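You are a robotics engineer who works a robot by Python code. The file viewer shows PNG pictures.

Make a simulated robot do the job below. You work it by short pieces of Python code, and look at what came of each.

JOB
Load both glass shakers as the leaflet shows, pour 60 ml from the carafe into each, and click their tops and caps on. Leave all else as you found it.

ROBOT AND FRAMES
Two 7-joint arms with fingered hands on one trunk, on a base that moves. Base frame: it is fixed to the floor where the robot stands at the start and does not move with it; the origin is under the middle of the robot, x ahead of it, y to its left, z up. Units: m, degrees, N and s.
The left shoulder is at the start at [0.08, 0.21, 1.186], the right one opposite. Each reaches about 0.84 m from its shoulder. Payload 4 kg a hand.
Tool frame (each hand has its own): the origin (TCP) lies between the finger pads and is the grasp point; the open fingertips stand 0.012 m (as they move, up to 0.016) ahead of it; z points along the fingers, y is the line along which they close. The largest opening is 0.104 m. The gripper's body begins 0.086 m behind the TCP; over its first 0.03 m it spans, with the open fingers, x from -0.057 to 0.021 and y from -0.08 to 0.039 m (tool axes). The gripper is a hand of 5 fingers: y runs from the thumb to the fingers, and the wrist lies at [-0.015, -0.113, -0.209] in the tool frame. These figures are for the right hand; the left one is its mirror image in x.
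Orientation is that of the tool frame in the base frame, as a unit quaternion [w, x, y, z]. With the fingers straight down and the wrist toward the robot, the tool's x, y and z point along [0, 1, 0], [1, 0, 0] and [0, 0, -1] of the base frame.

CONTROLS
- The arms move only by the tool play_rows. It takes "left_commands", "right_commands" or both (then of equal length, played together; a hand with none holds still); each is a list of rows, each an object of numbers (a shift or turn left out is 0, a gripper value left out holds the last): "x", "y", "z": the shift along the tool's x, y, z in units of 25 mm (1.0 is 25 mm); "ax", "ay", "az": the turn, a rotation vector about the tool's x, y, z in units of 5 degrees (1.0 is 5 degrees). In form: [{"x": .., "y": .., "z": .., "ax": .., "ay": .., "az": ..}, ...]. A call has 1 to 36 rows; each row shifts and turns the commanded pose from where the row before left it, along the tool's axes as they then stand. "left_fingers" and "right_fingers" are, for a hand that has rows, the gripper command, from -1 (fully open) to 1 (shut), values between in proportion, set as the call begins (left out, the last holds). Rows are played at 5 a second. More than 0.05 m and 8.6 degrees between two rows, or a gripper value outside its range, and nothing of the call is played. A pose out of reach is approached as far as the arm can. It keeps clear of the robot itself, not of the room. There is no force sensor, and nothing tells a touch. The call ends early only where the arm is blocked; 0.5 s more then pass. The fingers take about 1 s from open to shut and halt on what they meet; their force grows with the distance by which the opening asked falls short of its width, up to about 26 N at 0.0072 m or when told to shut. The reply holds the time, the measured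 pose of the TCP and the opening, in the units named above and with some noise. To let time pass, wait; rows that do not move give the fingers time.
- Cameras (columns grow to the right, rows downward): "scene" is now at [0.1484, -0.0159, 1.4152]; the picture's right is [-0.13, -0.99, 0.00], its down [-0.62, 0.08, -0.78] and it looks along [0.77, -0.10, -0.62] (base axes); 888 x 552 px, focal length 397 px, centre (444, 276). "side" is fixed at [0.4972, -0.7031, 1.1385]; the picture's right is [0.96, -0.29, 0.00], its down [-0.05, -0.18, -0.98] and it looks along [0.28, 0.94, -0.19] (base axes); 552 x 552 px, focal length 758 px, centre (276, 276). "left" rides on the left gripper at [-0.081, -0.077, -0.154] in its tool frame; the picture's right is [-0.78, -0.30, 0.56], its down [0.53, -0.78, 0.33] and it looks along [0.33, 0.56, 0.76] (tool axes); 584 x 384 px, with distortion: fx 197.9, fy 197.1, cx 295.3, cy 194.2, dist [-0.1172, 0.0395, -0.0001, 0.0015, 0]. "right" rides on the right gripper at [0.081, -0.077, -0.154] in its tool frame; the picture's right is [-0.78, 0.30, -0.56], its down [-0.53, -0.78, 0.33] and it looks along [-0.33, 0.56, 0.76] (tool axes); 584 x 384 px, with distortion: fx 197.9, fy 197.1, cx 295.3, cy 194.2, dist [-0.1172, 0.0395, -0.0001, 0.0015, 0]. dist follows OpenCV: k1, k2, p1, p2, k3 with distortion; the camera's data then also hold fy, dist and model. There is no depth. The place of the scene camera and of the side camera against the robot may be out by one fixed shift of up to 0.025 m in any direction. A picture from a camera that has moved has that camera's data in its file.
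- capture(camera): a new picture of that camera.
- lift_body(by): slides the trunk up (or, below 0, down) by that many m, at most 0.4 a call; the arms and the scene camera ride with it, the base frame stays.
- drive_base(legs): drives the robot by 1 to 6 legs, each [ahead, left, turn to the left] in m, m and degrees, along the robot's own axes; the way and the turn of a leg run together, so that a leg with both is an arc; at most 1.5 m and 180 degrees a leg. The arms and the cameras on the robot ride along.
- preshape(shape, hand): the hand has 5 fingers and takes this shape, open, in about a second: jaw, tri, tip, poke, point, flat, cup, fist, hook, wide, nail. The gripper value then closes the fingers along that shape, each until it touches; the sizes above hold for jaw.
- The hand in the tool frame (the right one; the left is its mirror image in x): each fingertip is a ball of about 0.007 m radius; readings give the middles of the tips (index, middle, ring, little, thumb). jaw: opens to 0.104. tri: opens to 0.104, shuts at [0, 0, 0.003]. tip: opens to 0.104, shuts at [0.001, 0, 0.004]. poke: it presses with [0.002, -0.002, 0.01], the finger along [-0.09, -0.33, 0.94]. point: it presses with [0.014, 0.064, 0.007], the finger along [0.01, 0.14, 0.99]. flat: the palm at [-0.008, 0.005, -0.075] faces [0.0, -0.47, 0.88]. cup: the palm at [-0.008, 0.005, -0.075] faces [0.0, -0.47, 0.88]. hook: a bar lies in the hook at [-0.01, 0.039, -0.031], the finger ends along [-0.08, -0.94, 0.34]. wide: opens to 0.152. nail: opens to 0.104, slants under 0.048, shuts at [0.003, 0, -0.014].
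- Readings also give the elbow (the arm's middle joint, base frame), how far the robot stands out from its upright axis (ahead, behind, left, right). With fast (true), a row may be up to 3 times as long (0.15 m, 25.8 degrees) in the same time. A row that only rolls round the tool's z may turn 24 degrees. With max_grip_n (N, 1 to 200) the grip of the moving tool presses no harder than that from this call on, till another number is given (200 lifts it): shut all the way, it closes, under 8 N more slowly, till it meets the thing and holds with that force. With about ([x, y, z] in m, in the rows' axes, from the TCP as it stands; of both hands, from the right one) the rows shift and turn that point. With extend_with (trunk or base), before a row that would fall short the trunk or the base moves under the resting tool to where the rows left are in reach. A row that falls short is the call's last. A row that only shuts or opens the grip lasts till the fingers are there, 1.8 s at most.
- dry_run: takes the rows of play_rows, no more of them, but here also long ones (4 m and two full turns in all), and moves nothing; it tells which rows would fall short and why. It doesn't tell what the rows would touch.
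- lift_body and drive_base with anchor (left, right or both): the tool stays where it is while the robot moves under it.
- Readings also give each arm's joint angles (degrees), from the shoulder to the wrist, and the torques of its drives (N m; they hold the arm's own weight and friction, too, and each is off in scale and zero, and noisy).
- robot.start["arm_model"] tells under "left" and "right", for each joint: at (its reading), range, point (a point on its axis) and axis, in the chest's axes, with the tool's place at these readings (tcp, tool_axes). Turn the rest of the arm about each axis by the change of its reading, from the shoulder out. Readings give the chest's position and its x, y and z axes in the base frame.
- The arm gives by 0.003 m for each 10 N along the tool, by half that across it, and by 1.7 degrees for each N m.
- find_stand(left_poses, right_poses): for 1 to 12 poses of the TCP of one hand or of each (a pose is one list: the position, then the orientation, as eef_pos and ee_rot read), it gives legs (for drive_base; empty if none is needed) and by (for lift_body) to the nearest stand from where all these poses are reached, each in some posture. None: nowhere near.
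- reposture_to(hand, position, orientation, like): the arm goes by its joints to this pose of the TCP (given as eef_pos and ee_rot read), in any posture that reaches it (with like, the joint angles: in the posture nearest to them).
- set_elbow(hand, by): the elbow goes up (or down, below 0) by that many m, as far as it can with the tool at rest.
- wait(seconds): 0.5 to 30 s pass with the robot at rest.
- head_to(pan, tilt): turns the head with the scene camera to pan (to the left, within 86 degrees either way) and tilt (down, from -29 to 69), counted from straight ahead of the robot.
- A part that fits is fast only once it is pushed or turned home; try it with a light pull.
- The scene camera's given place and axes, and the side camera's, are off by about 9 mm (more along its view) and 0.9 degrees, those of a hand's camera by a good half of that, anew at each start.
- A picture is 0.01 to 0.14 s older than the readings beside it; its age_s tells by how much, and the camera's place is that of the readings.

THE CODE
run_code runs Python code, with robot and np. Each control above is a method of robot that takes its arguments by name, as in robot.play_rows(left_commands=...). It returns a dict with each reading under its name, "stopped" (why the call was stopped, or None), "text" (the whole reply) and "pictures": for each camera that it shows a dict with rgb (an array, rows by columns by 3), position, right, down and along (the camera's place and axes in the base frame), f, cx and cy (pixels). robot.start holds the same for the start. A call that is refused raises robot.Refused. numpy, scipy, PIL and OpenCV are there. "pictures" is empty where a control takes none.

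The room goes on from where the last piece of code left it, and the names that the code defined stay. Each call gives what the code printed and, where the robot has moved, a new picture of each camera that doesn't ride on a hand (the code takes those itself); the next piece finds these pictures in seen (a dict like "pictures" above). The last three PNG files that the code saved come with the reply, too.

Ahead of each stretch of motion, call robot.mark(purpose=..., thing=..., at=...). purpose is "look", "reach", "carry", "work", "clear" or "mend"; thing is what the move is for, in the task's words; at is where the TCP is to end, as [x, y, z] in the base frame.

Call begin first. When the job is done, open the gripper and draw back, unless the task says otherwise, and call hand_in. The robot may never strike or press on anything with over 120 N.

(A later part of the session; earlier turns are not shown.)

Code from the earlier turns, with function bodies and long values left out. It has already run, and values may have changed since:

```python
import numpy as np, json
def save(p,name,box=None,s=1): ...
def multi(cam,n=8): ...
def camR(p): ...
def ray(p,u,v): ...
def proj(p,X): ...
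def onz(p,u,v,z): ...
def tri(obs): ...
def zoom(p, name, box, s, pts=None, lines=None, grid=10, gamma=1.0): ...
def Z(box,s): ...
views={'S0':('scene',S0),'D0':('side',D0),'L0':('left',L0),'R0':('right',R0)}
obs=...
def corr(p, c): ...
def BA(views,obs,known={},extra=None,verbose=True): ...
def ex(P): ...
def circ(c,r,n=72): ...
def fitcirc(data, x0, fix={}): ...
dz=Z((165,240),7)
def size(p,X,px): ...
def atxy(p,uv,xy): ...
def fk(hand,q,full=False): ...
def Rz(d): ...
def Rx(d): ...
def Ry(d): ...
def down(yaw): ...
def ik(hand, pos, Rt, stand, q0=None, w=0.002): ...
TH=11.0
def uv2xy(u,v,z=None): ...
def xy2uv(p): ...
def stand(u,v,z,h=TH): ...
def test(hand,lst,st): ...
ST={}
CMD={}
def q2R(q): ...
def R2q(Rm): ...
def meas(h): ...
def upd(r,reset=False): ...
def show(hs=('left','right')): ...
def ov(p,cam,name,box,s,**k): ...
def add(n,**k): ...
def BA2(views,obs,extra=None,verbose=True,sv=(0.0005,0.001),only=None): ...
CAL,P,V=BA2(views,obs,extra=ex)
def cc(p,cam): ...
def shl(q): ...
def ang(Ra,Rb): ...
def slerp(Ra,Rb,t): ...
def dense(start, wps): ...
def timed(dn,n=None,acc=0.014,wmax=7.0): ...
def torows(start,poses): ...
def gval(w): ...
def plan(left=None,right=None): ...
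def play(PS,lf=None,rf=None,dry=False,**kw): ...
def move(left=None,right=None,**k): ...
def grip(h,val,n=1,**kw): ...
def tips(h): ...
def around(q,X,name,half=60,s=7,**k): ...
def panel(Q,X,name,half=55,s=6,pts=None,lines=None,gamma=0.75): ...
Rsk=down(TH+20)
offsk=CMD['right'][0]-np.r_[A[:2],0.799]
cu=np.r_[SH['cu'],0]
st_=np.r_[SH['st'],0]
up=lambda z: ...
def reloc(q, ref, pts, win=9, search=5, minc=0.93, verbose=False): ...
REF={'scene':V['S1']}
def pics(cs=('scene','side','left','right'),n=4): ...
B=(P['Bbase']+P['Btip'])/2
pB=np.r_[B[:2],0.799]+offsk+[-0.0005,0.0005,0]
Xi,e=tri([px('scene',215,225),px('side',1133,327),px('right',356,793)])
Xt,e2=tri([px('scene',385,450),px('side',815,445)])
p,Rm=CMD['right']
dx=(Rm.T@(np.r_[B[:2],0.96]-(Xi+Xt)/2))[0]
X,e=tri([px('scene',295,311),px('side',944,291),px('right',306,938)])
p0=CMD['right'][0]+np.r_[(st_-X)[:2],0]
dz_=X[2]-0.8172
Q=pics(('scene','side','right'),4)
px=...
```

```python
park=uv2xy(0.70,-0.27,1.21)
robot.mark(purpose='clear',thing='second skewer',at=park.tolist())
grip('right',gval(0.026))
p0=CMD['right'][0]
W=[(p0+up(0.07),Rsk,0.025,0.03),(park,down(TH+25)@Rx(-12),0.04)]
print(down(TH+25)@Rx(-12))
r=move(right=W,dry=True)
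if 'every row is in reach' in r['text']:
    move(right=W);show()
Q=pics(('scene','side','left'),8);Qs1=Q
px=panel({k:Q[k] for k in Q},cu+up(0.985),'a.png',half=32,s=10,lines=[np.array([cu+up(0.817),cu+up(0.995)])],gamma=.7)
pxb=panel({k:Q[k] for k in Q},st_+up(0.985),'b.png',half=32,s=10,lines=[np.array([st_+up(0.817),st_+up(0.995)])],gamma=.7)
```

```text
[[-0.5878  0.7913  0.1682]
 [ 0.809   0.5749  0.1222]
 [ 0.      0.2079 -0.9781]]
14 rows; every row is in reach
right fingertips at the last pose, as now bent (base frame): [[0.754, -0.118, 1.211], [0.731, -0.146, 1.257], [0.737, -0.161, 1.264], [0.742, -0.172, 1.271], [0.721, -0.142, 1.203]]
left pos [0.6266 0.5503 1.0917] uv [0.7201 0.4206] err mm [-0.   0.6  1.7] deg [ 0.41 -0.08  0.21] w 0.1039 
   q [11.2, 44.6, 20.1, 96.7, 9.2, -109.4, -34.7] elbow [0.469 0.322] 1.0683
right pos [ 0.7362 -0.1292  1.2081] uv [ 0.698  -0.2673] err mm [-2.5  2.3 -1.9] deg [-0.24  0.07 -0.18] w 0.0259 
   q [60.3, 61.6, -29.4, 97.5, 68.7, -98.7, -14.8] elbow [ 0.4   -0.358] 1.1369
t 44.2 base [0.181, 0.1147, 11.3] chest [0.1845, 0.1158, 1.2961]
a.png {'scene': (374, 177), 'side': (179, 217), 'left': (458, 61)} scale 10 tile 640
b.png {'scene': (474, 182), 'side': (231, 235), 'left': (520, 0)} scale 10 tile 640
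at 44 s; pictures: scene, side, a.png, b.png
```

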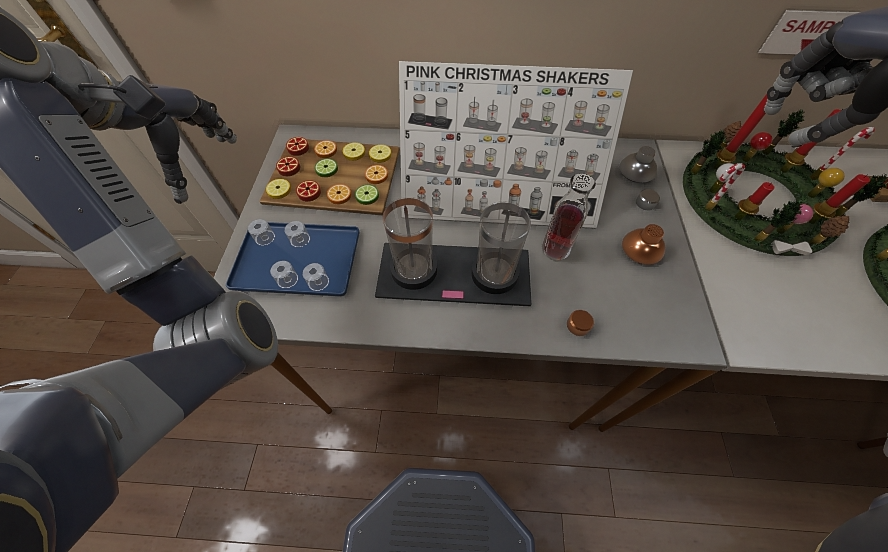

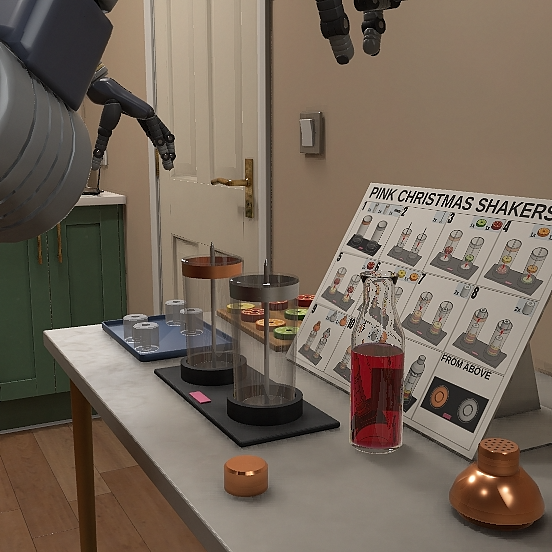

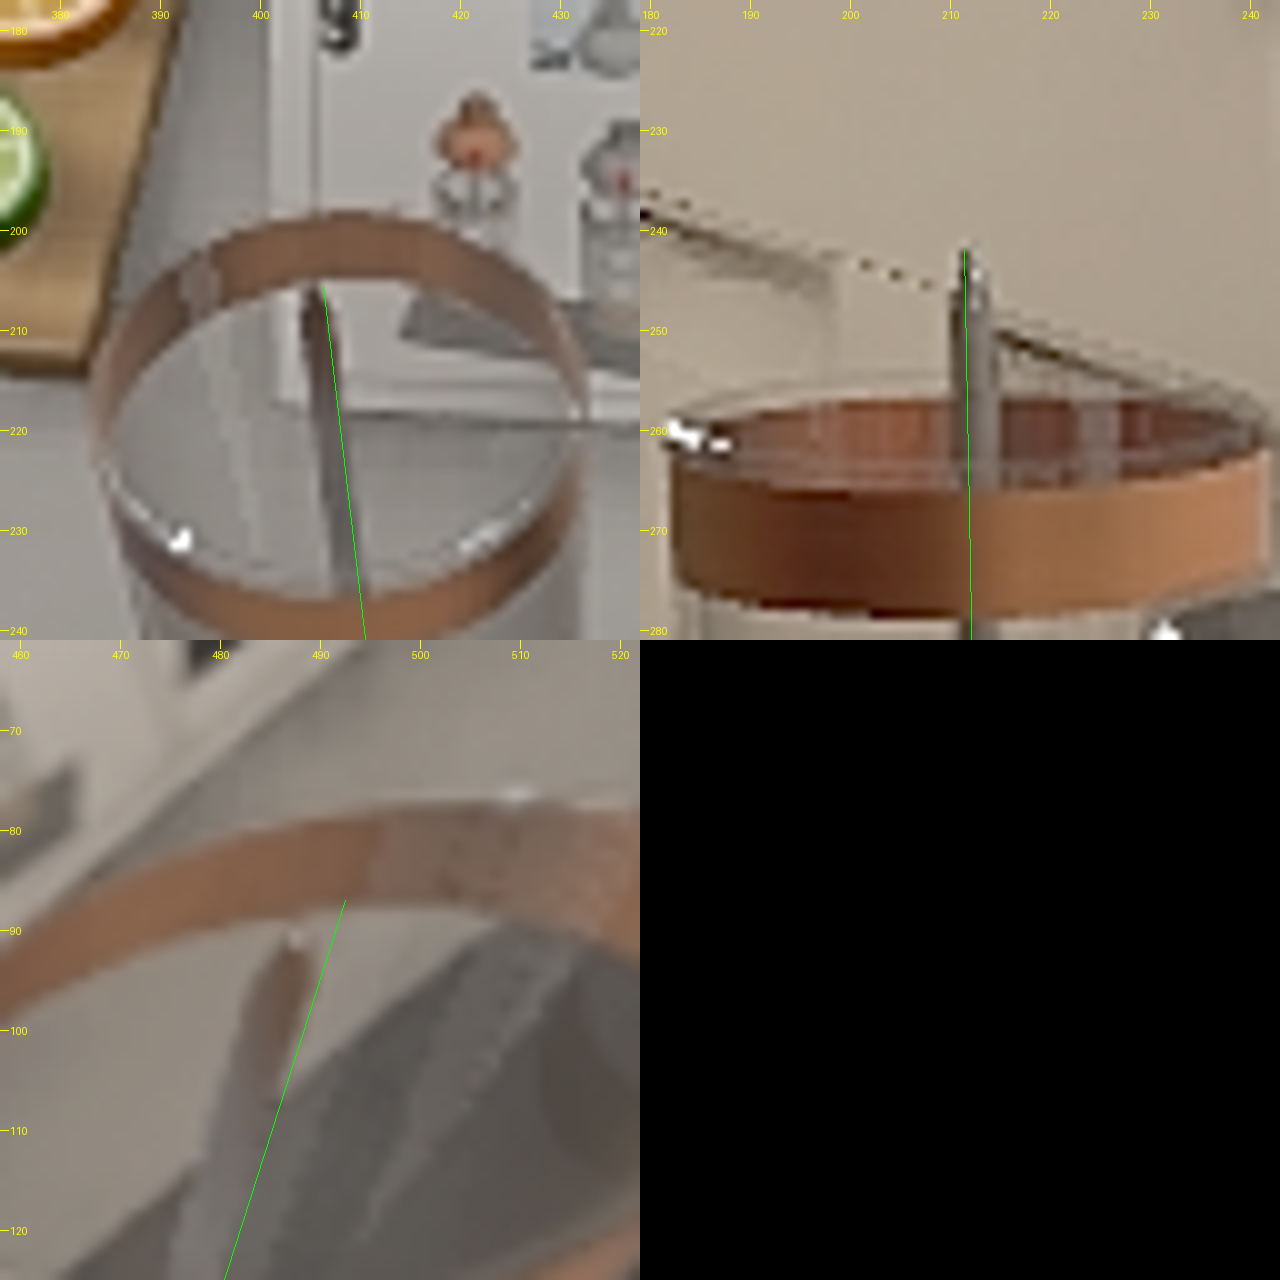

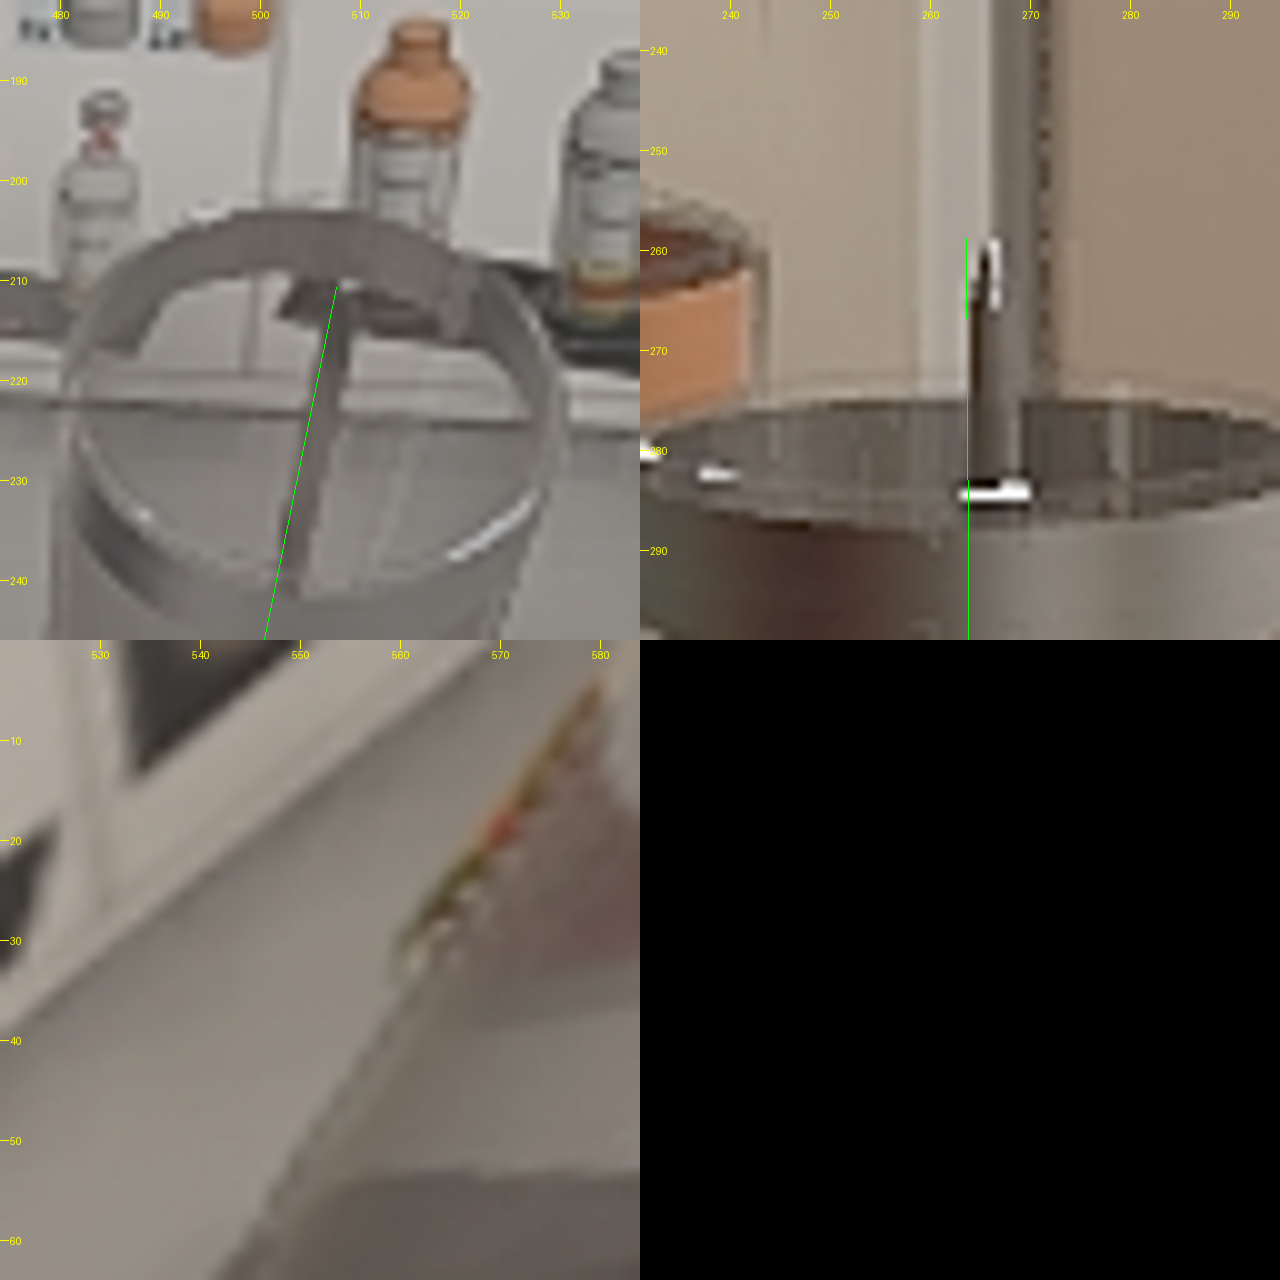

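```python
TIP={}
TIP['cu'],e=tri([px('scene',314,287),px('side',966,249)]);print(TIP['cu'],e)
TIP['st'],e=tri([pxb('scene',347,285),pxb('side',989,241)]);print(TIP['st'],e)
P['redM']=onz(Qs1['scene'],287.3,163.3,0.8235)
robot.mark(purpose='reach',thing='red slice',at=P['redF'].tolist())
upd(robot.drive_base(legs=[[0.195,0.08,0]]),True)
upd(robot.preshape(shape='tri',hand='left'))
show();print(ST['left_fingertips'])
```

```text
[0.7024 0.2971 0.9946] [0.0004 0.0004]
[0.7335 0.1363 0.9946] [0.0005 0.0005]
left pos [0.8009 0.6653 1.0929] uv [0.9131 0.5003] err mm [-0.2 -1.1  1. ] deg [ 0.   -0.16 -0.  ] w 0.1024 
   q [11.2, 44.7, 20.2, 96.5, 9.3, -109.6, -34.5] elbow [0.666 0.405] 1.0695
right pos [ 0.9103 -0.0129  1.208 ] uv [ 0.8911 -0.1864] err mm [-0.5 -0.5  0.1] deg [0. 0. 0.] w 0.0259 
   q [60.4, 61.5, -29.4, 97.6, 68.7, -98.7, -14.8] elbow [ 0.591 -0.274] 1.1357
t 47.5 base [0.3565, 0.2347, 11.4] chest [0.3587, 0.2308, 1.2956]
[[-0.0076, 0.0574, 0.0033], [0.0087, 0.0597, 0.0038], [0.0254, -0.0078, -0.0507], [0.0368, -0.0089, -0.0555], [-0.0008, -0.0592, 0.0017]]
at 47 s; pictures: scene, side
```

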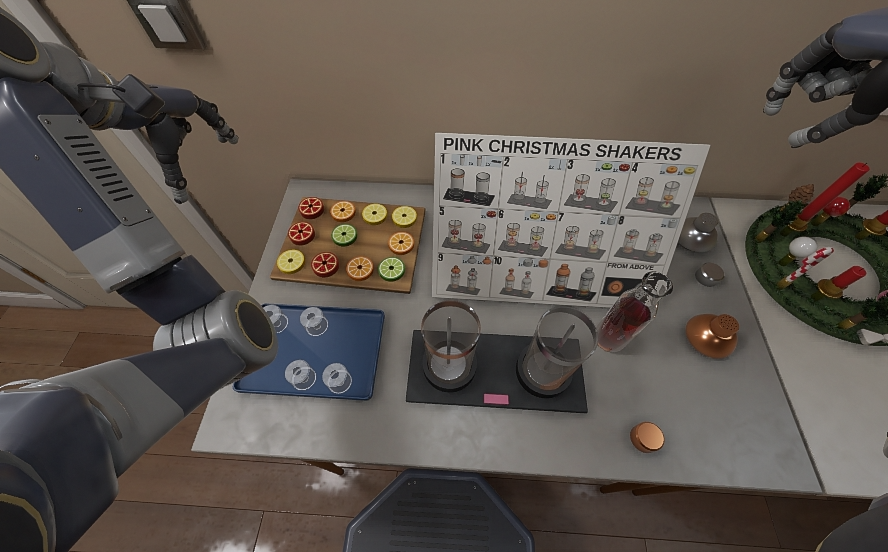

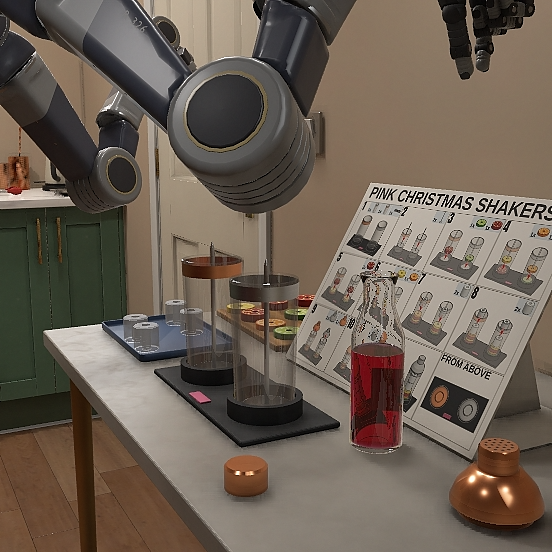

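```python
S2=multi('scene',8);L2=multi('left',8)
views.update({'S2':('scene',S2),'L2':('left',L2)})
allp=np.array(list(P.values())+list(TIP.values()))
q=cc(S2,'scene');zoom(q,'a.png',(255,185,435,410),6.5,pts=proj(q,allp))
zoom(q,'b.png',(400,120,750,460),4.2,pts=proj(q,allp))
q=cc(L2,'left');zoom(q,'c.png',(240,60,584,384),4.3,pts=proj(q,allp))
```

```text
at 47 s; pictures: a.png, b.png, c.png
```

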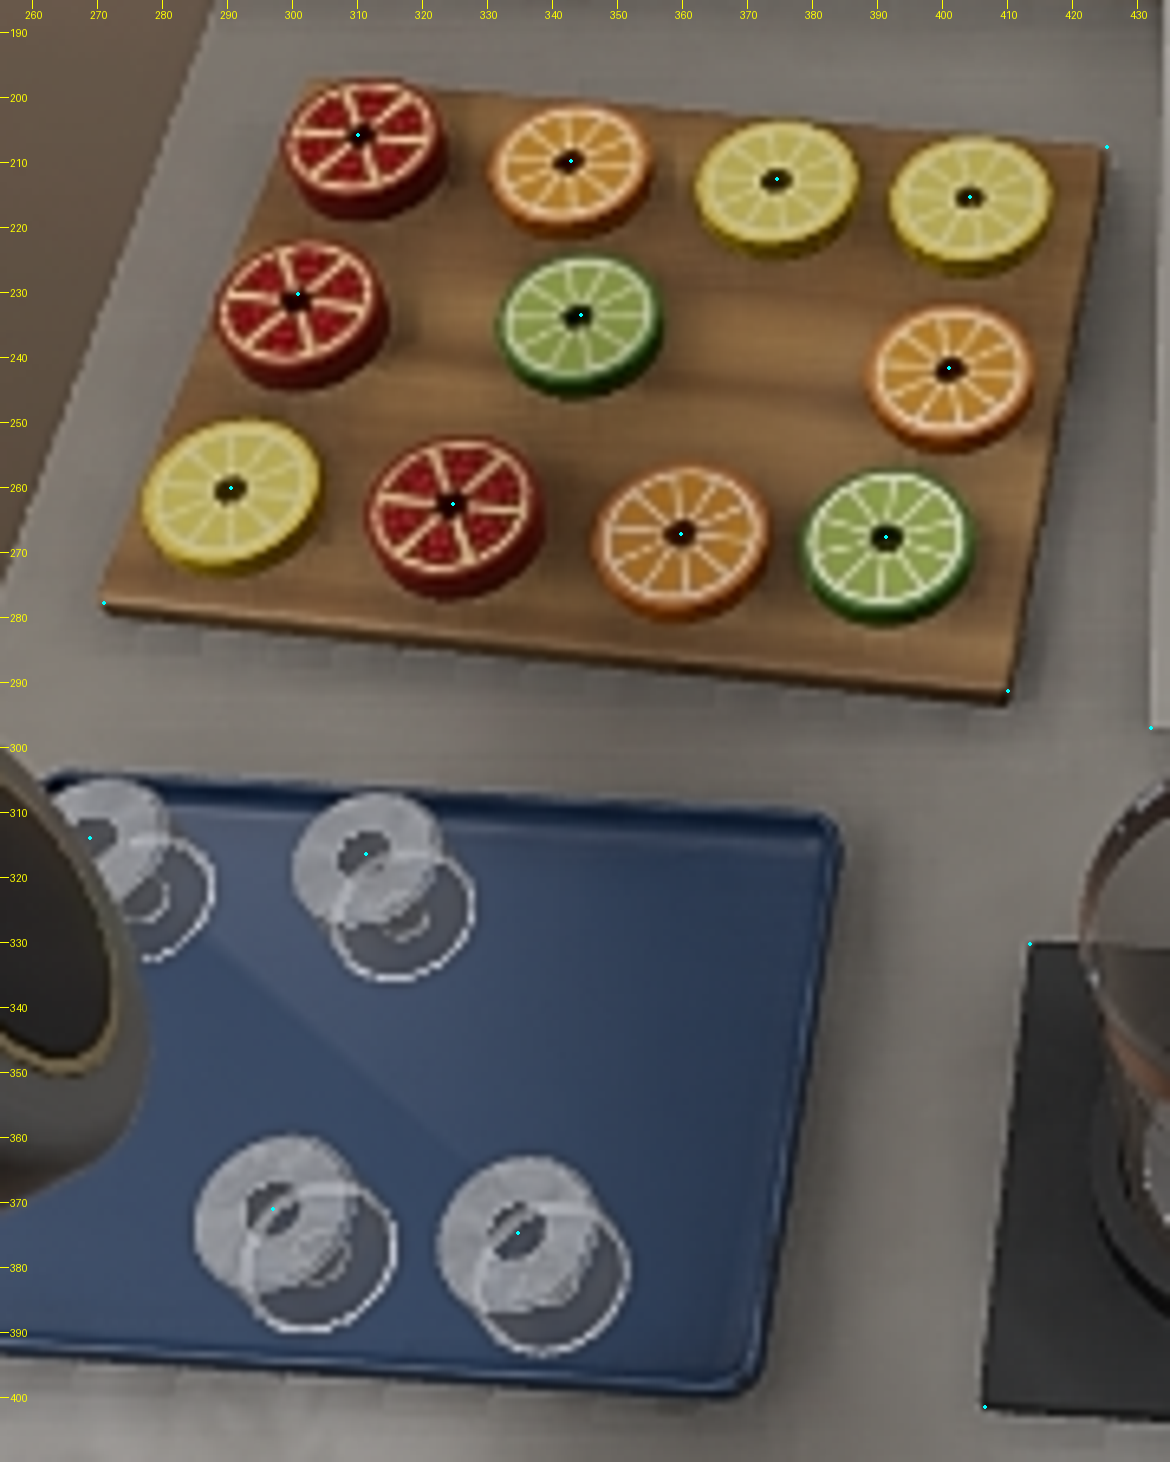

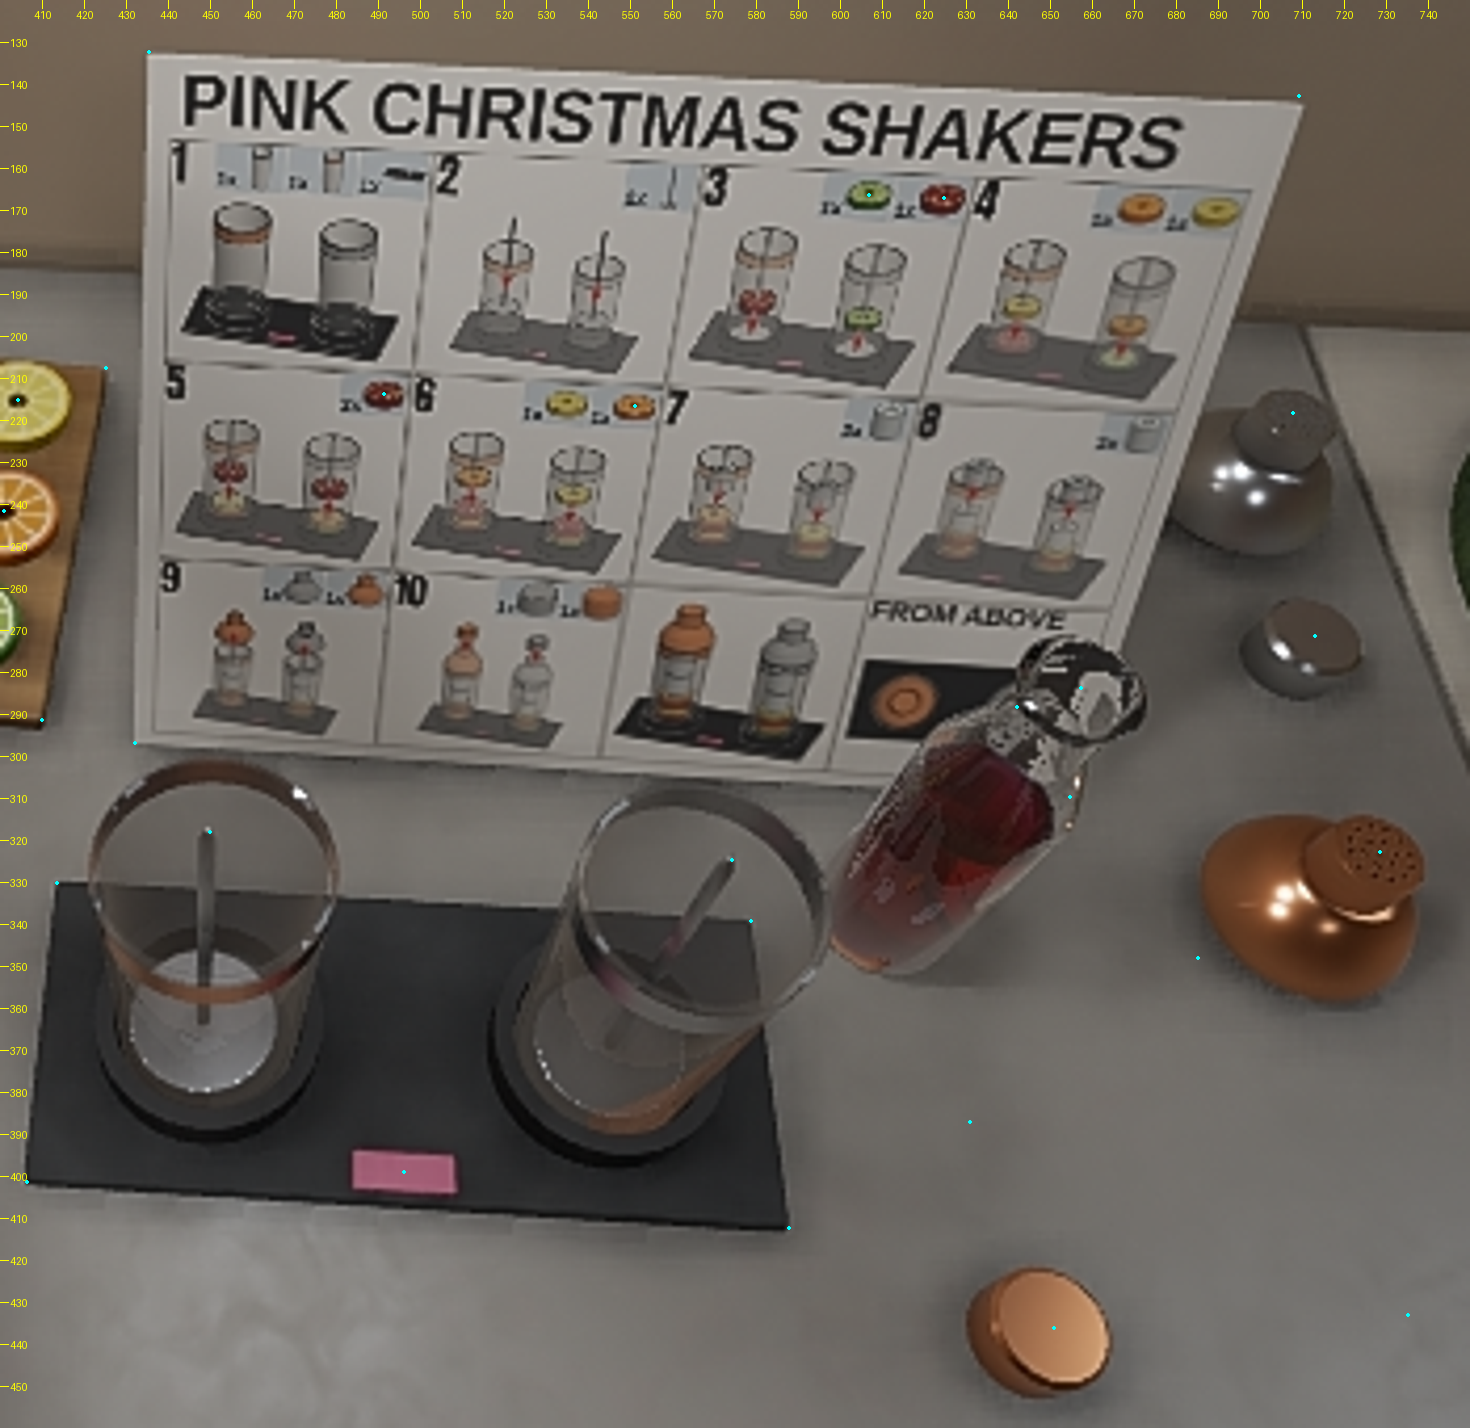

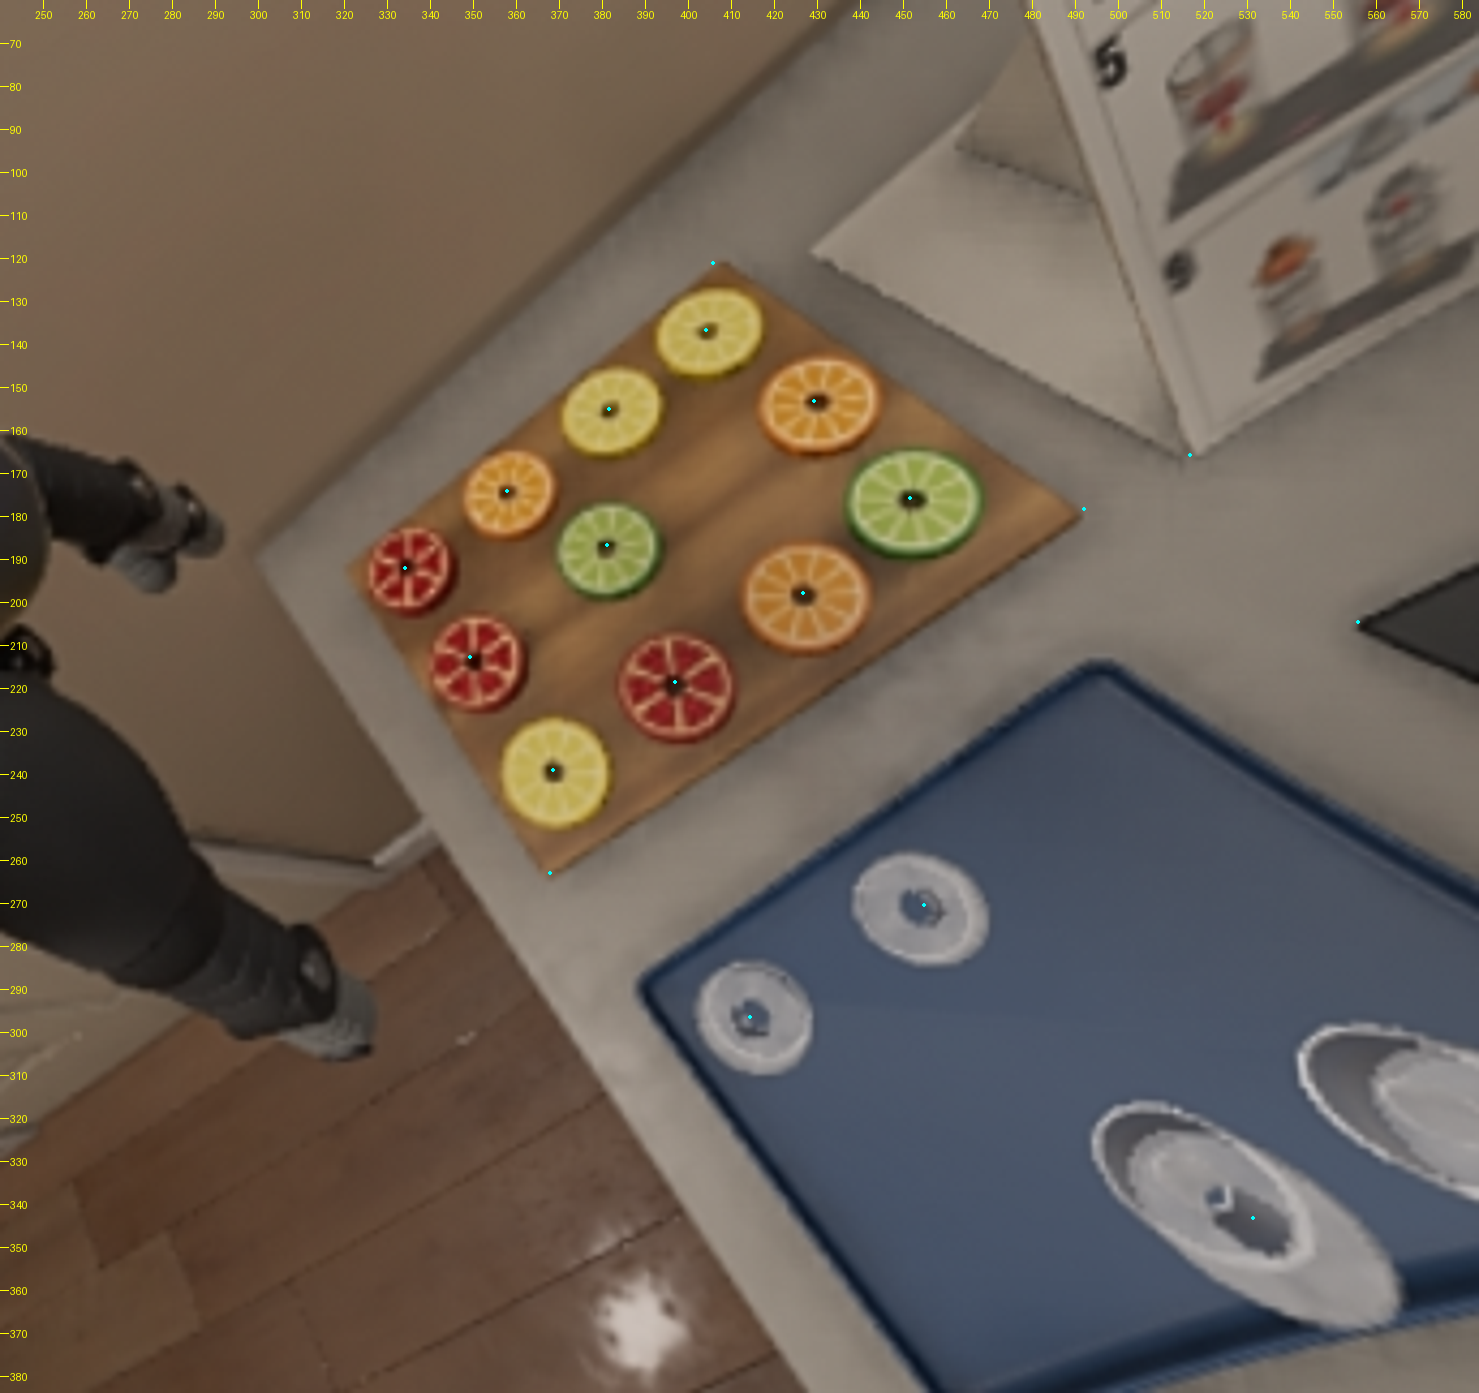

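```python
s3=Z((255,185),6.5);s4=Z((400,120),4.2);l3=Z((240,60),4.3)
def hole(q,X,r=4.5):
    u,v=proj(q,X)[0];g=q['rgb'].astype(float).max(axis=2)
    for it in range(4):
        yy,xx=np.mgrid[int(v)-9:int(v)+10,int(u)-9:int(u)+10];m=(xx+.5-u)**2+(yy+.5-v)**2<r*r
        val=g[yy,xx];lo=val[m].min();hi=np.percentile(val[m],75);w=np.clip((hi+lo)/2+0.15*(hi-lo)-val,0,None)*m
        u,v=((xx+.5)*w).sum()/w.sum(),((yy+.5)*w).sum()/w.sum()
    return u,v
SL=['redF','limeF','lemonF','orangeF','redM','redB','orangeR','lemonM','lemonR','orangeB','limeB']
for n in SL:
    add(n,S2=hole(cc(S2,'scene'),P[n]),L2=hole(cc(L2,'left'),P[n]))
add('redM',S1=hole(Qs1['scene'],P['redM']))
add('ice1',S2=s3(517,1230));add('ice2',S2=s3(273,1208));add('ice4',S2=s3(364,853),L2=l3(921,907));add('ice3',S2=s3(91,838),L2=l3(750,1018))
add('matFL',S2=s3(983,1410));add('matBL',S2=s3(1029,943),L2=l3(1354,625));add('matFR',S2=s4(790,1230));add('matBR',S2=s4(750,921))
add('pink',S2=s4(404,1171));add('cap',S2=s4(1053,1324));add('ctop',S2=s4(1379,850));add('scap',S2=s4(1313,635));add('stop',S2=s4(1295,417))
add('leafTL',S2=s4(147,54));add('leafTR',S2=s4(1304,102));add('i3lime',S2=s4(868,195));add('i3red',S2=s4(942,199));add('i5red',S2=s4(383,395));add('i6or',S2=s4(634,407))
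add('carafe',S2=s4(1082,689))
add('tipcu',S2=s4(207,828),D0=px('side',966,249)[1:]);add('tipst',S2=s4(730,857),D0=pxb('side',989,241)[1:])
CAL,P,V=BA2(views,obs,extra=ex,sv=(0.0008,0.001),only=SL+['ice1','ice2','ice3','ice4','tipcu','tipst','boardFR','boardFL','cap','scap','ctop','stop','carafe','Abase'])
REF['scene']=V['S2'];TIP={'cu':P['tipcu'],'st':P['tipst']}
Rg=down(TH-45);X=P['redF']
W=[(np.r_[X[:2],0.89],Rg,0.04,0.04),(np.r_[X[:2],0.838],Rg,0.015)]
r=move(left=W,dry=True)
```

```text
scene [-2.8594  3.6244 12.8624] [-0.2124  0.007   0.1196]
side [ 1.0459  0.3864 -0.4244] [ 0.1314 -0.1698  0.1505]
left [-2.9359  0.9352  0.1699] [0.0041 0.3575 0.1664]
right [0.7554 0.2628 1.3954] [0.1543 0.2701 0.1441]
shift [  1.0762 -16.1457  -4.7287] []
S0 [ 0.1 -0.1  0.4] [-0.01 -0.03 -0.03]
D0 [ 0.  0. -0.] [ 0. -0.  0.]
L0 [ 0.2 -0.2 -0.4] [ 0.01  0.03 -0.05]
R0 [-0.1 -0.2  0. ] [ 0.   -0.01  0.01]
S1 [-0.1 -0.   0. ] [-0.01  0.02  0.01]
L1 [-0.3  0.5  0.4] [-0.01 -0.02  0.08]
R1 [0.2 0.2 0. ] [ 0.    0.01 -0.01]
S2 [-0.   0.2 -0.3] [0.02 0.   0.02]
L2 [-0.  -0.2  0.1] [ 0.   -0.   -0.01]
Abase [ 0.7432 -0.0101  0.8014] [ 0.7276 -0.1517] maxres 0.3
cap [ 0.6647 -0.0322  0.823 ] [ 0.6463 -0.1584] maxres 0.7
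ctop [ 0.8717 -0.1446  0.8624] [ 0.8281 -0.3082] maxres 0.2
limeF [0.8611 0.453  0.82  ] [0.9317 0.2803] maxres 0.4
orangeF [0.8469 0.5137 0.8198] [0.9294 0.3427] maxres 0.3
redF [0.8378 0.5829 0.8236] [0.9337 0.4123] maxres 0.2
lemonF [0.8281 0.6523 0.8204] [0.9374 0.4823] maxres 0.1
orangeR [0.9262 0.4536 0.8197] [0.9957 0.2686] maxres 0.3
limeB [0.9174 0.5745 0.8199] [1.0101 0.3889] maxres 0.5
lemonR [0.9947 0.4687 0.8196] [1.0658 0.2703] maxres 0.2
lemonM [0.9864 0.5329 0.8193] [1.0699 0.3349] maxres 0.2
orangeB [0.9773 0.6024 0.819 ] [1.0742 0.4048] maxres 0.2
redB [0.9676 0.6721 0.823 ] [1.0781 0.4751] maxres 0.4
ice1 [0.6292 0.4701 0.8423] [0.7074 0.3414] maxres 0.4
ice2 [0.6197 0.5317 0.8421] [0.7097 0.4037] maxres 0.2
ice4 [0.7162 0.5505 0.8425] [0.8081 0.4038] maxres 0.3
ice3 [0.7024 0.6249 0.8416] [0.8087 0.4794] maxres 0.2
boardFR [0.825  0.4047 0.8088] [0.887  0.2399] maxres 0.6
boardFL [0.7872 0.6788 0.8079] [0.9022 0.5161] maxres 0.6
stop [ 1.1018 -0.1333  0.861 ] [ 1.0562 -0.3411] maxres 0.3
scap [ 1.0078 -0.1551  0.8202] [ 0.9597 -0.3446] maxres 0.2
carafe [0.828  0.0271 0.9901] [ 0.818  -0.1314] maxres 1.1
redM [0.8971 0.6615 0.8246] [1.0068 0.4781] maxres 0.2
tipcu [0.7027 0.2985 0.9945] [0.7468 0.159 ] maxres 0.2
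tipst [0.7337 0.1373 0.9946] [ 0.7464 -0.0052] maxres 0.0
11 rows; every row is in reach
left fingertips at the last pose, as now bent (base frame): [[0.882, 0.544, 0.835], [0.893, 0.558, 0.834], [0.846, 0.608, 0.889], [0.852, 0.619, 0.894], [0.79, 0.616, 0.836]]
at 47 s; pictures: scene, side
```

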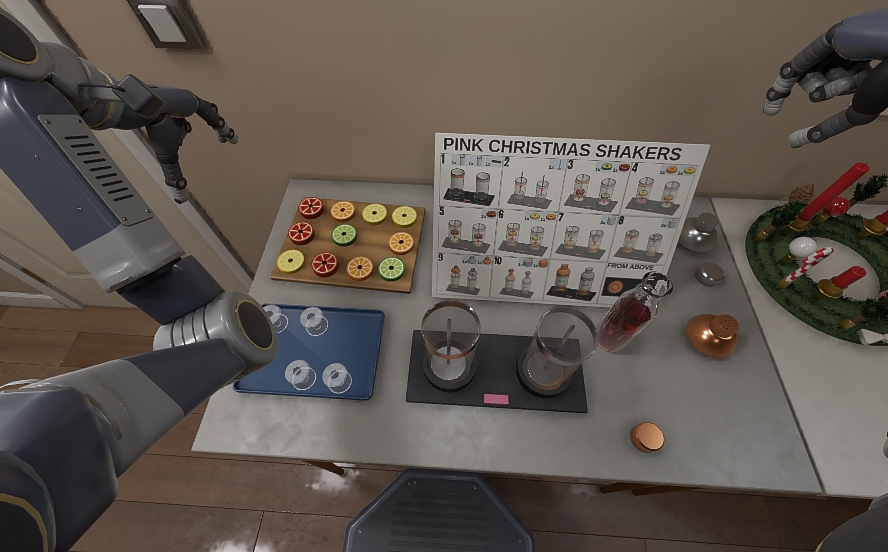

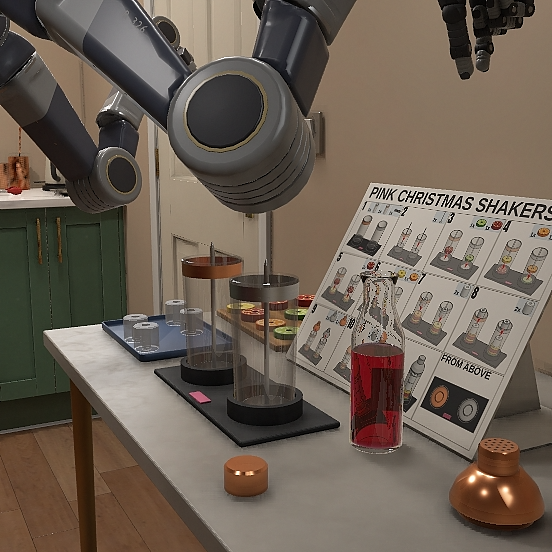

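```python
robot.mark(purpose='reach',thing='red slice',at=[float(X[0]),float(X[1]),0.823])
move(left=W,lf=gval(0.066));show(['left']);print(ST['left_fingertips'])
Q=pics(('scene','side','left'),6)
px=panel(Q,X+up(0.005),'a.png',half=64,s=5,pts=np.r_[tips('left')[[0,1,4]],[X]],lines=[circ(X,0.025)],gamma=.7)
```

```text
left pos [0.8392 0.5834 0.8393] uv [0.9351 0.4126] err mm [1.4 0.5 1.3] deg [ 0.1   0.05 -0.05] w 0.0654 
   q [7.7, 27.1, 16.8, 65.9, 27.2, -78.8, -71.4] elbow [0.589 0.383] 1.0208
t 50.5 base [0.3565, 0.2347, 11.4] chest [0.3588, 0.2306, 1.2956]
[[-0.0086, 0.0402, 0.0035], [0.0092, 0.0391, 0.0037], [0.0247, -0.0071, -0.055], [0.0362, -0.0088, -0.0619], [-0.0004, -0.0402, 0.0041]]
a.png {'scene': (259, 197), 'side': (191, 244), 'left': (238, 168)} scale 5 tile 640
at 51 s; pictures: scene, side, a.png
```

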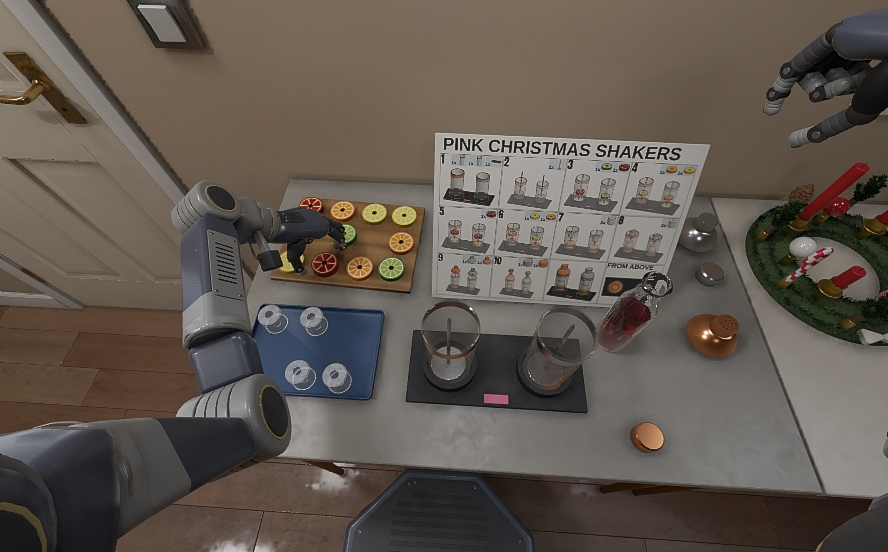

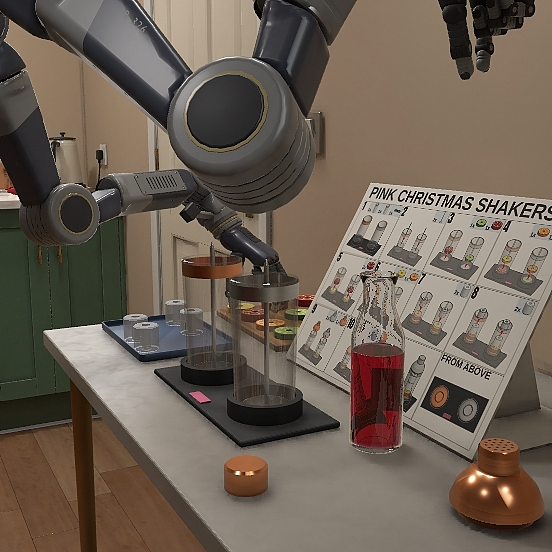

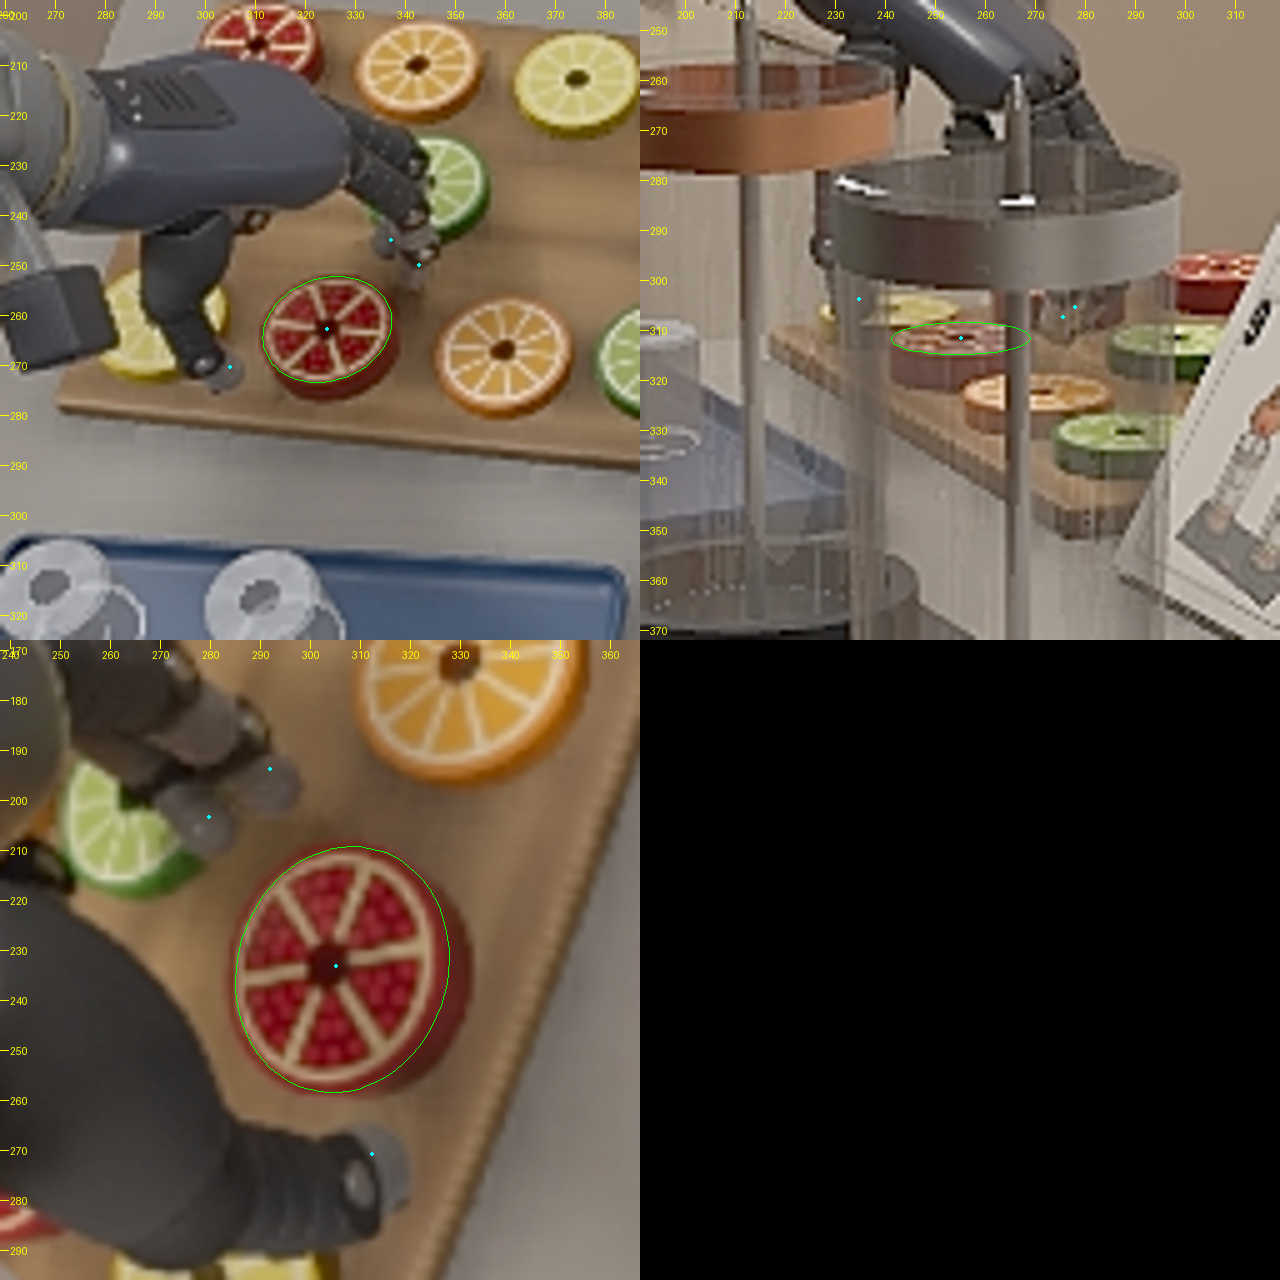

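```python
px=panel(Q,tips('left')[0],'a.png',half=21,s=15,pts=np.r_[tips('left')[[0,1,4]],[X]],gamma=.6)
for n,(a,b) in {'lime':(dz(868,698),'limeF'),'orange':(dz(741,640),'orangeF'),'red':(dz(632,575),'redF')}.items():
    o=V['D0']['position'];d=P[b][:2]-o[:2];d/=np.linalg.norm(d);print(n,atxy(V['D0'],a,P[b][:2]-0.025*d))
```

```text
a.png {'scene': (321, 229), 'side': (254, 286), 'left': (271, 172)} scale 15 tile 630
lime [0.8535 0.4292 0.8107]
orange [0.8403 0.4896 0.8103]
red [0.8315 0.5587 0.8105]
at 51 s; pictures: a.png
```

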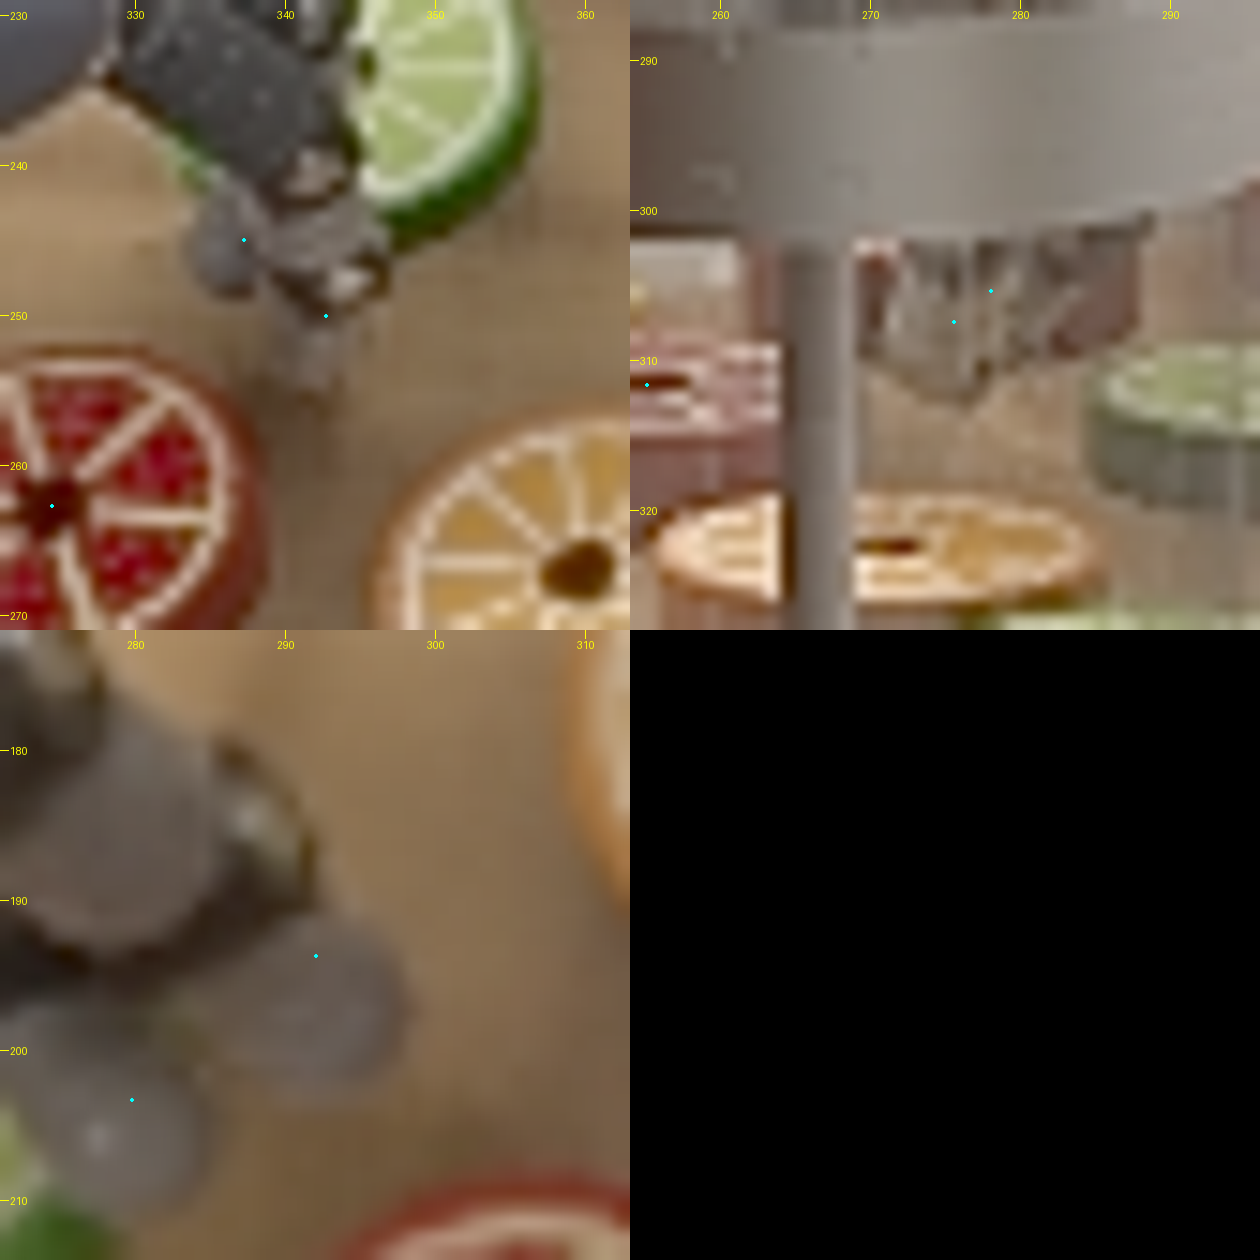

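```python
Xi,e=tri([px('scene',315,333),px('side',948,350),px('left',322,1008)]);p,Rm=CMD['left']
print('index',Xi,Rm.T@(Xi-p),e)
zg=p[2]-(Xi[2]-0.8183);print(zg)
move(left=[(np.r_[p[:2],zg],Rm,0.008)])
grip('left',1.0,max_grip_n=6);show(['left']);print(ST['left_fingertips'])
Q=pics(('scene','side','left'),4)
px=panel(Q,X,'a.png',half=53,s=6,pts=np.r_[tips('left')[[0,1,4]],[X]],lines=[circ(X,0.025)],gamma=.7)
```

```text
index [0.8678 0.5565 0.8317] [-0.0052  0.0396  0.0063] [0.0005 0.     0.0005]
0.8245981555750829
left pos [0.8383 0.5827 0.8256] uv [0.9341 0.412 ] err mm [ 0.5 -0.2  1. ] deg [ 0.1   0.05 -0.05] w 0.0459 
   q [7.9, 26.9, 16.8, 63.6, 27.5, -76.7, -72.8] elbow [0.591 0.382] 1.0179
t 52.7 base [0.3565, 0.2347, 11.4] chest [0.3588, 0.2306, 1.2956]
[[-0.0081, 0.0296, 0.0038], [0.0088, 0.0287, 0.0041], [0.0252, -0.0066, -0.0571], [0.0359, -0.0078, -0.0633], [-0.0005, -0.0328, 0.0036]]
a.png {'scene': (271, 209), 'side': (202, 258), 'left': (245, 178)} scale 6 tile 636
at 53 s; pictures: scene, side, a.png
```

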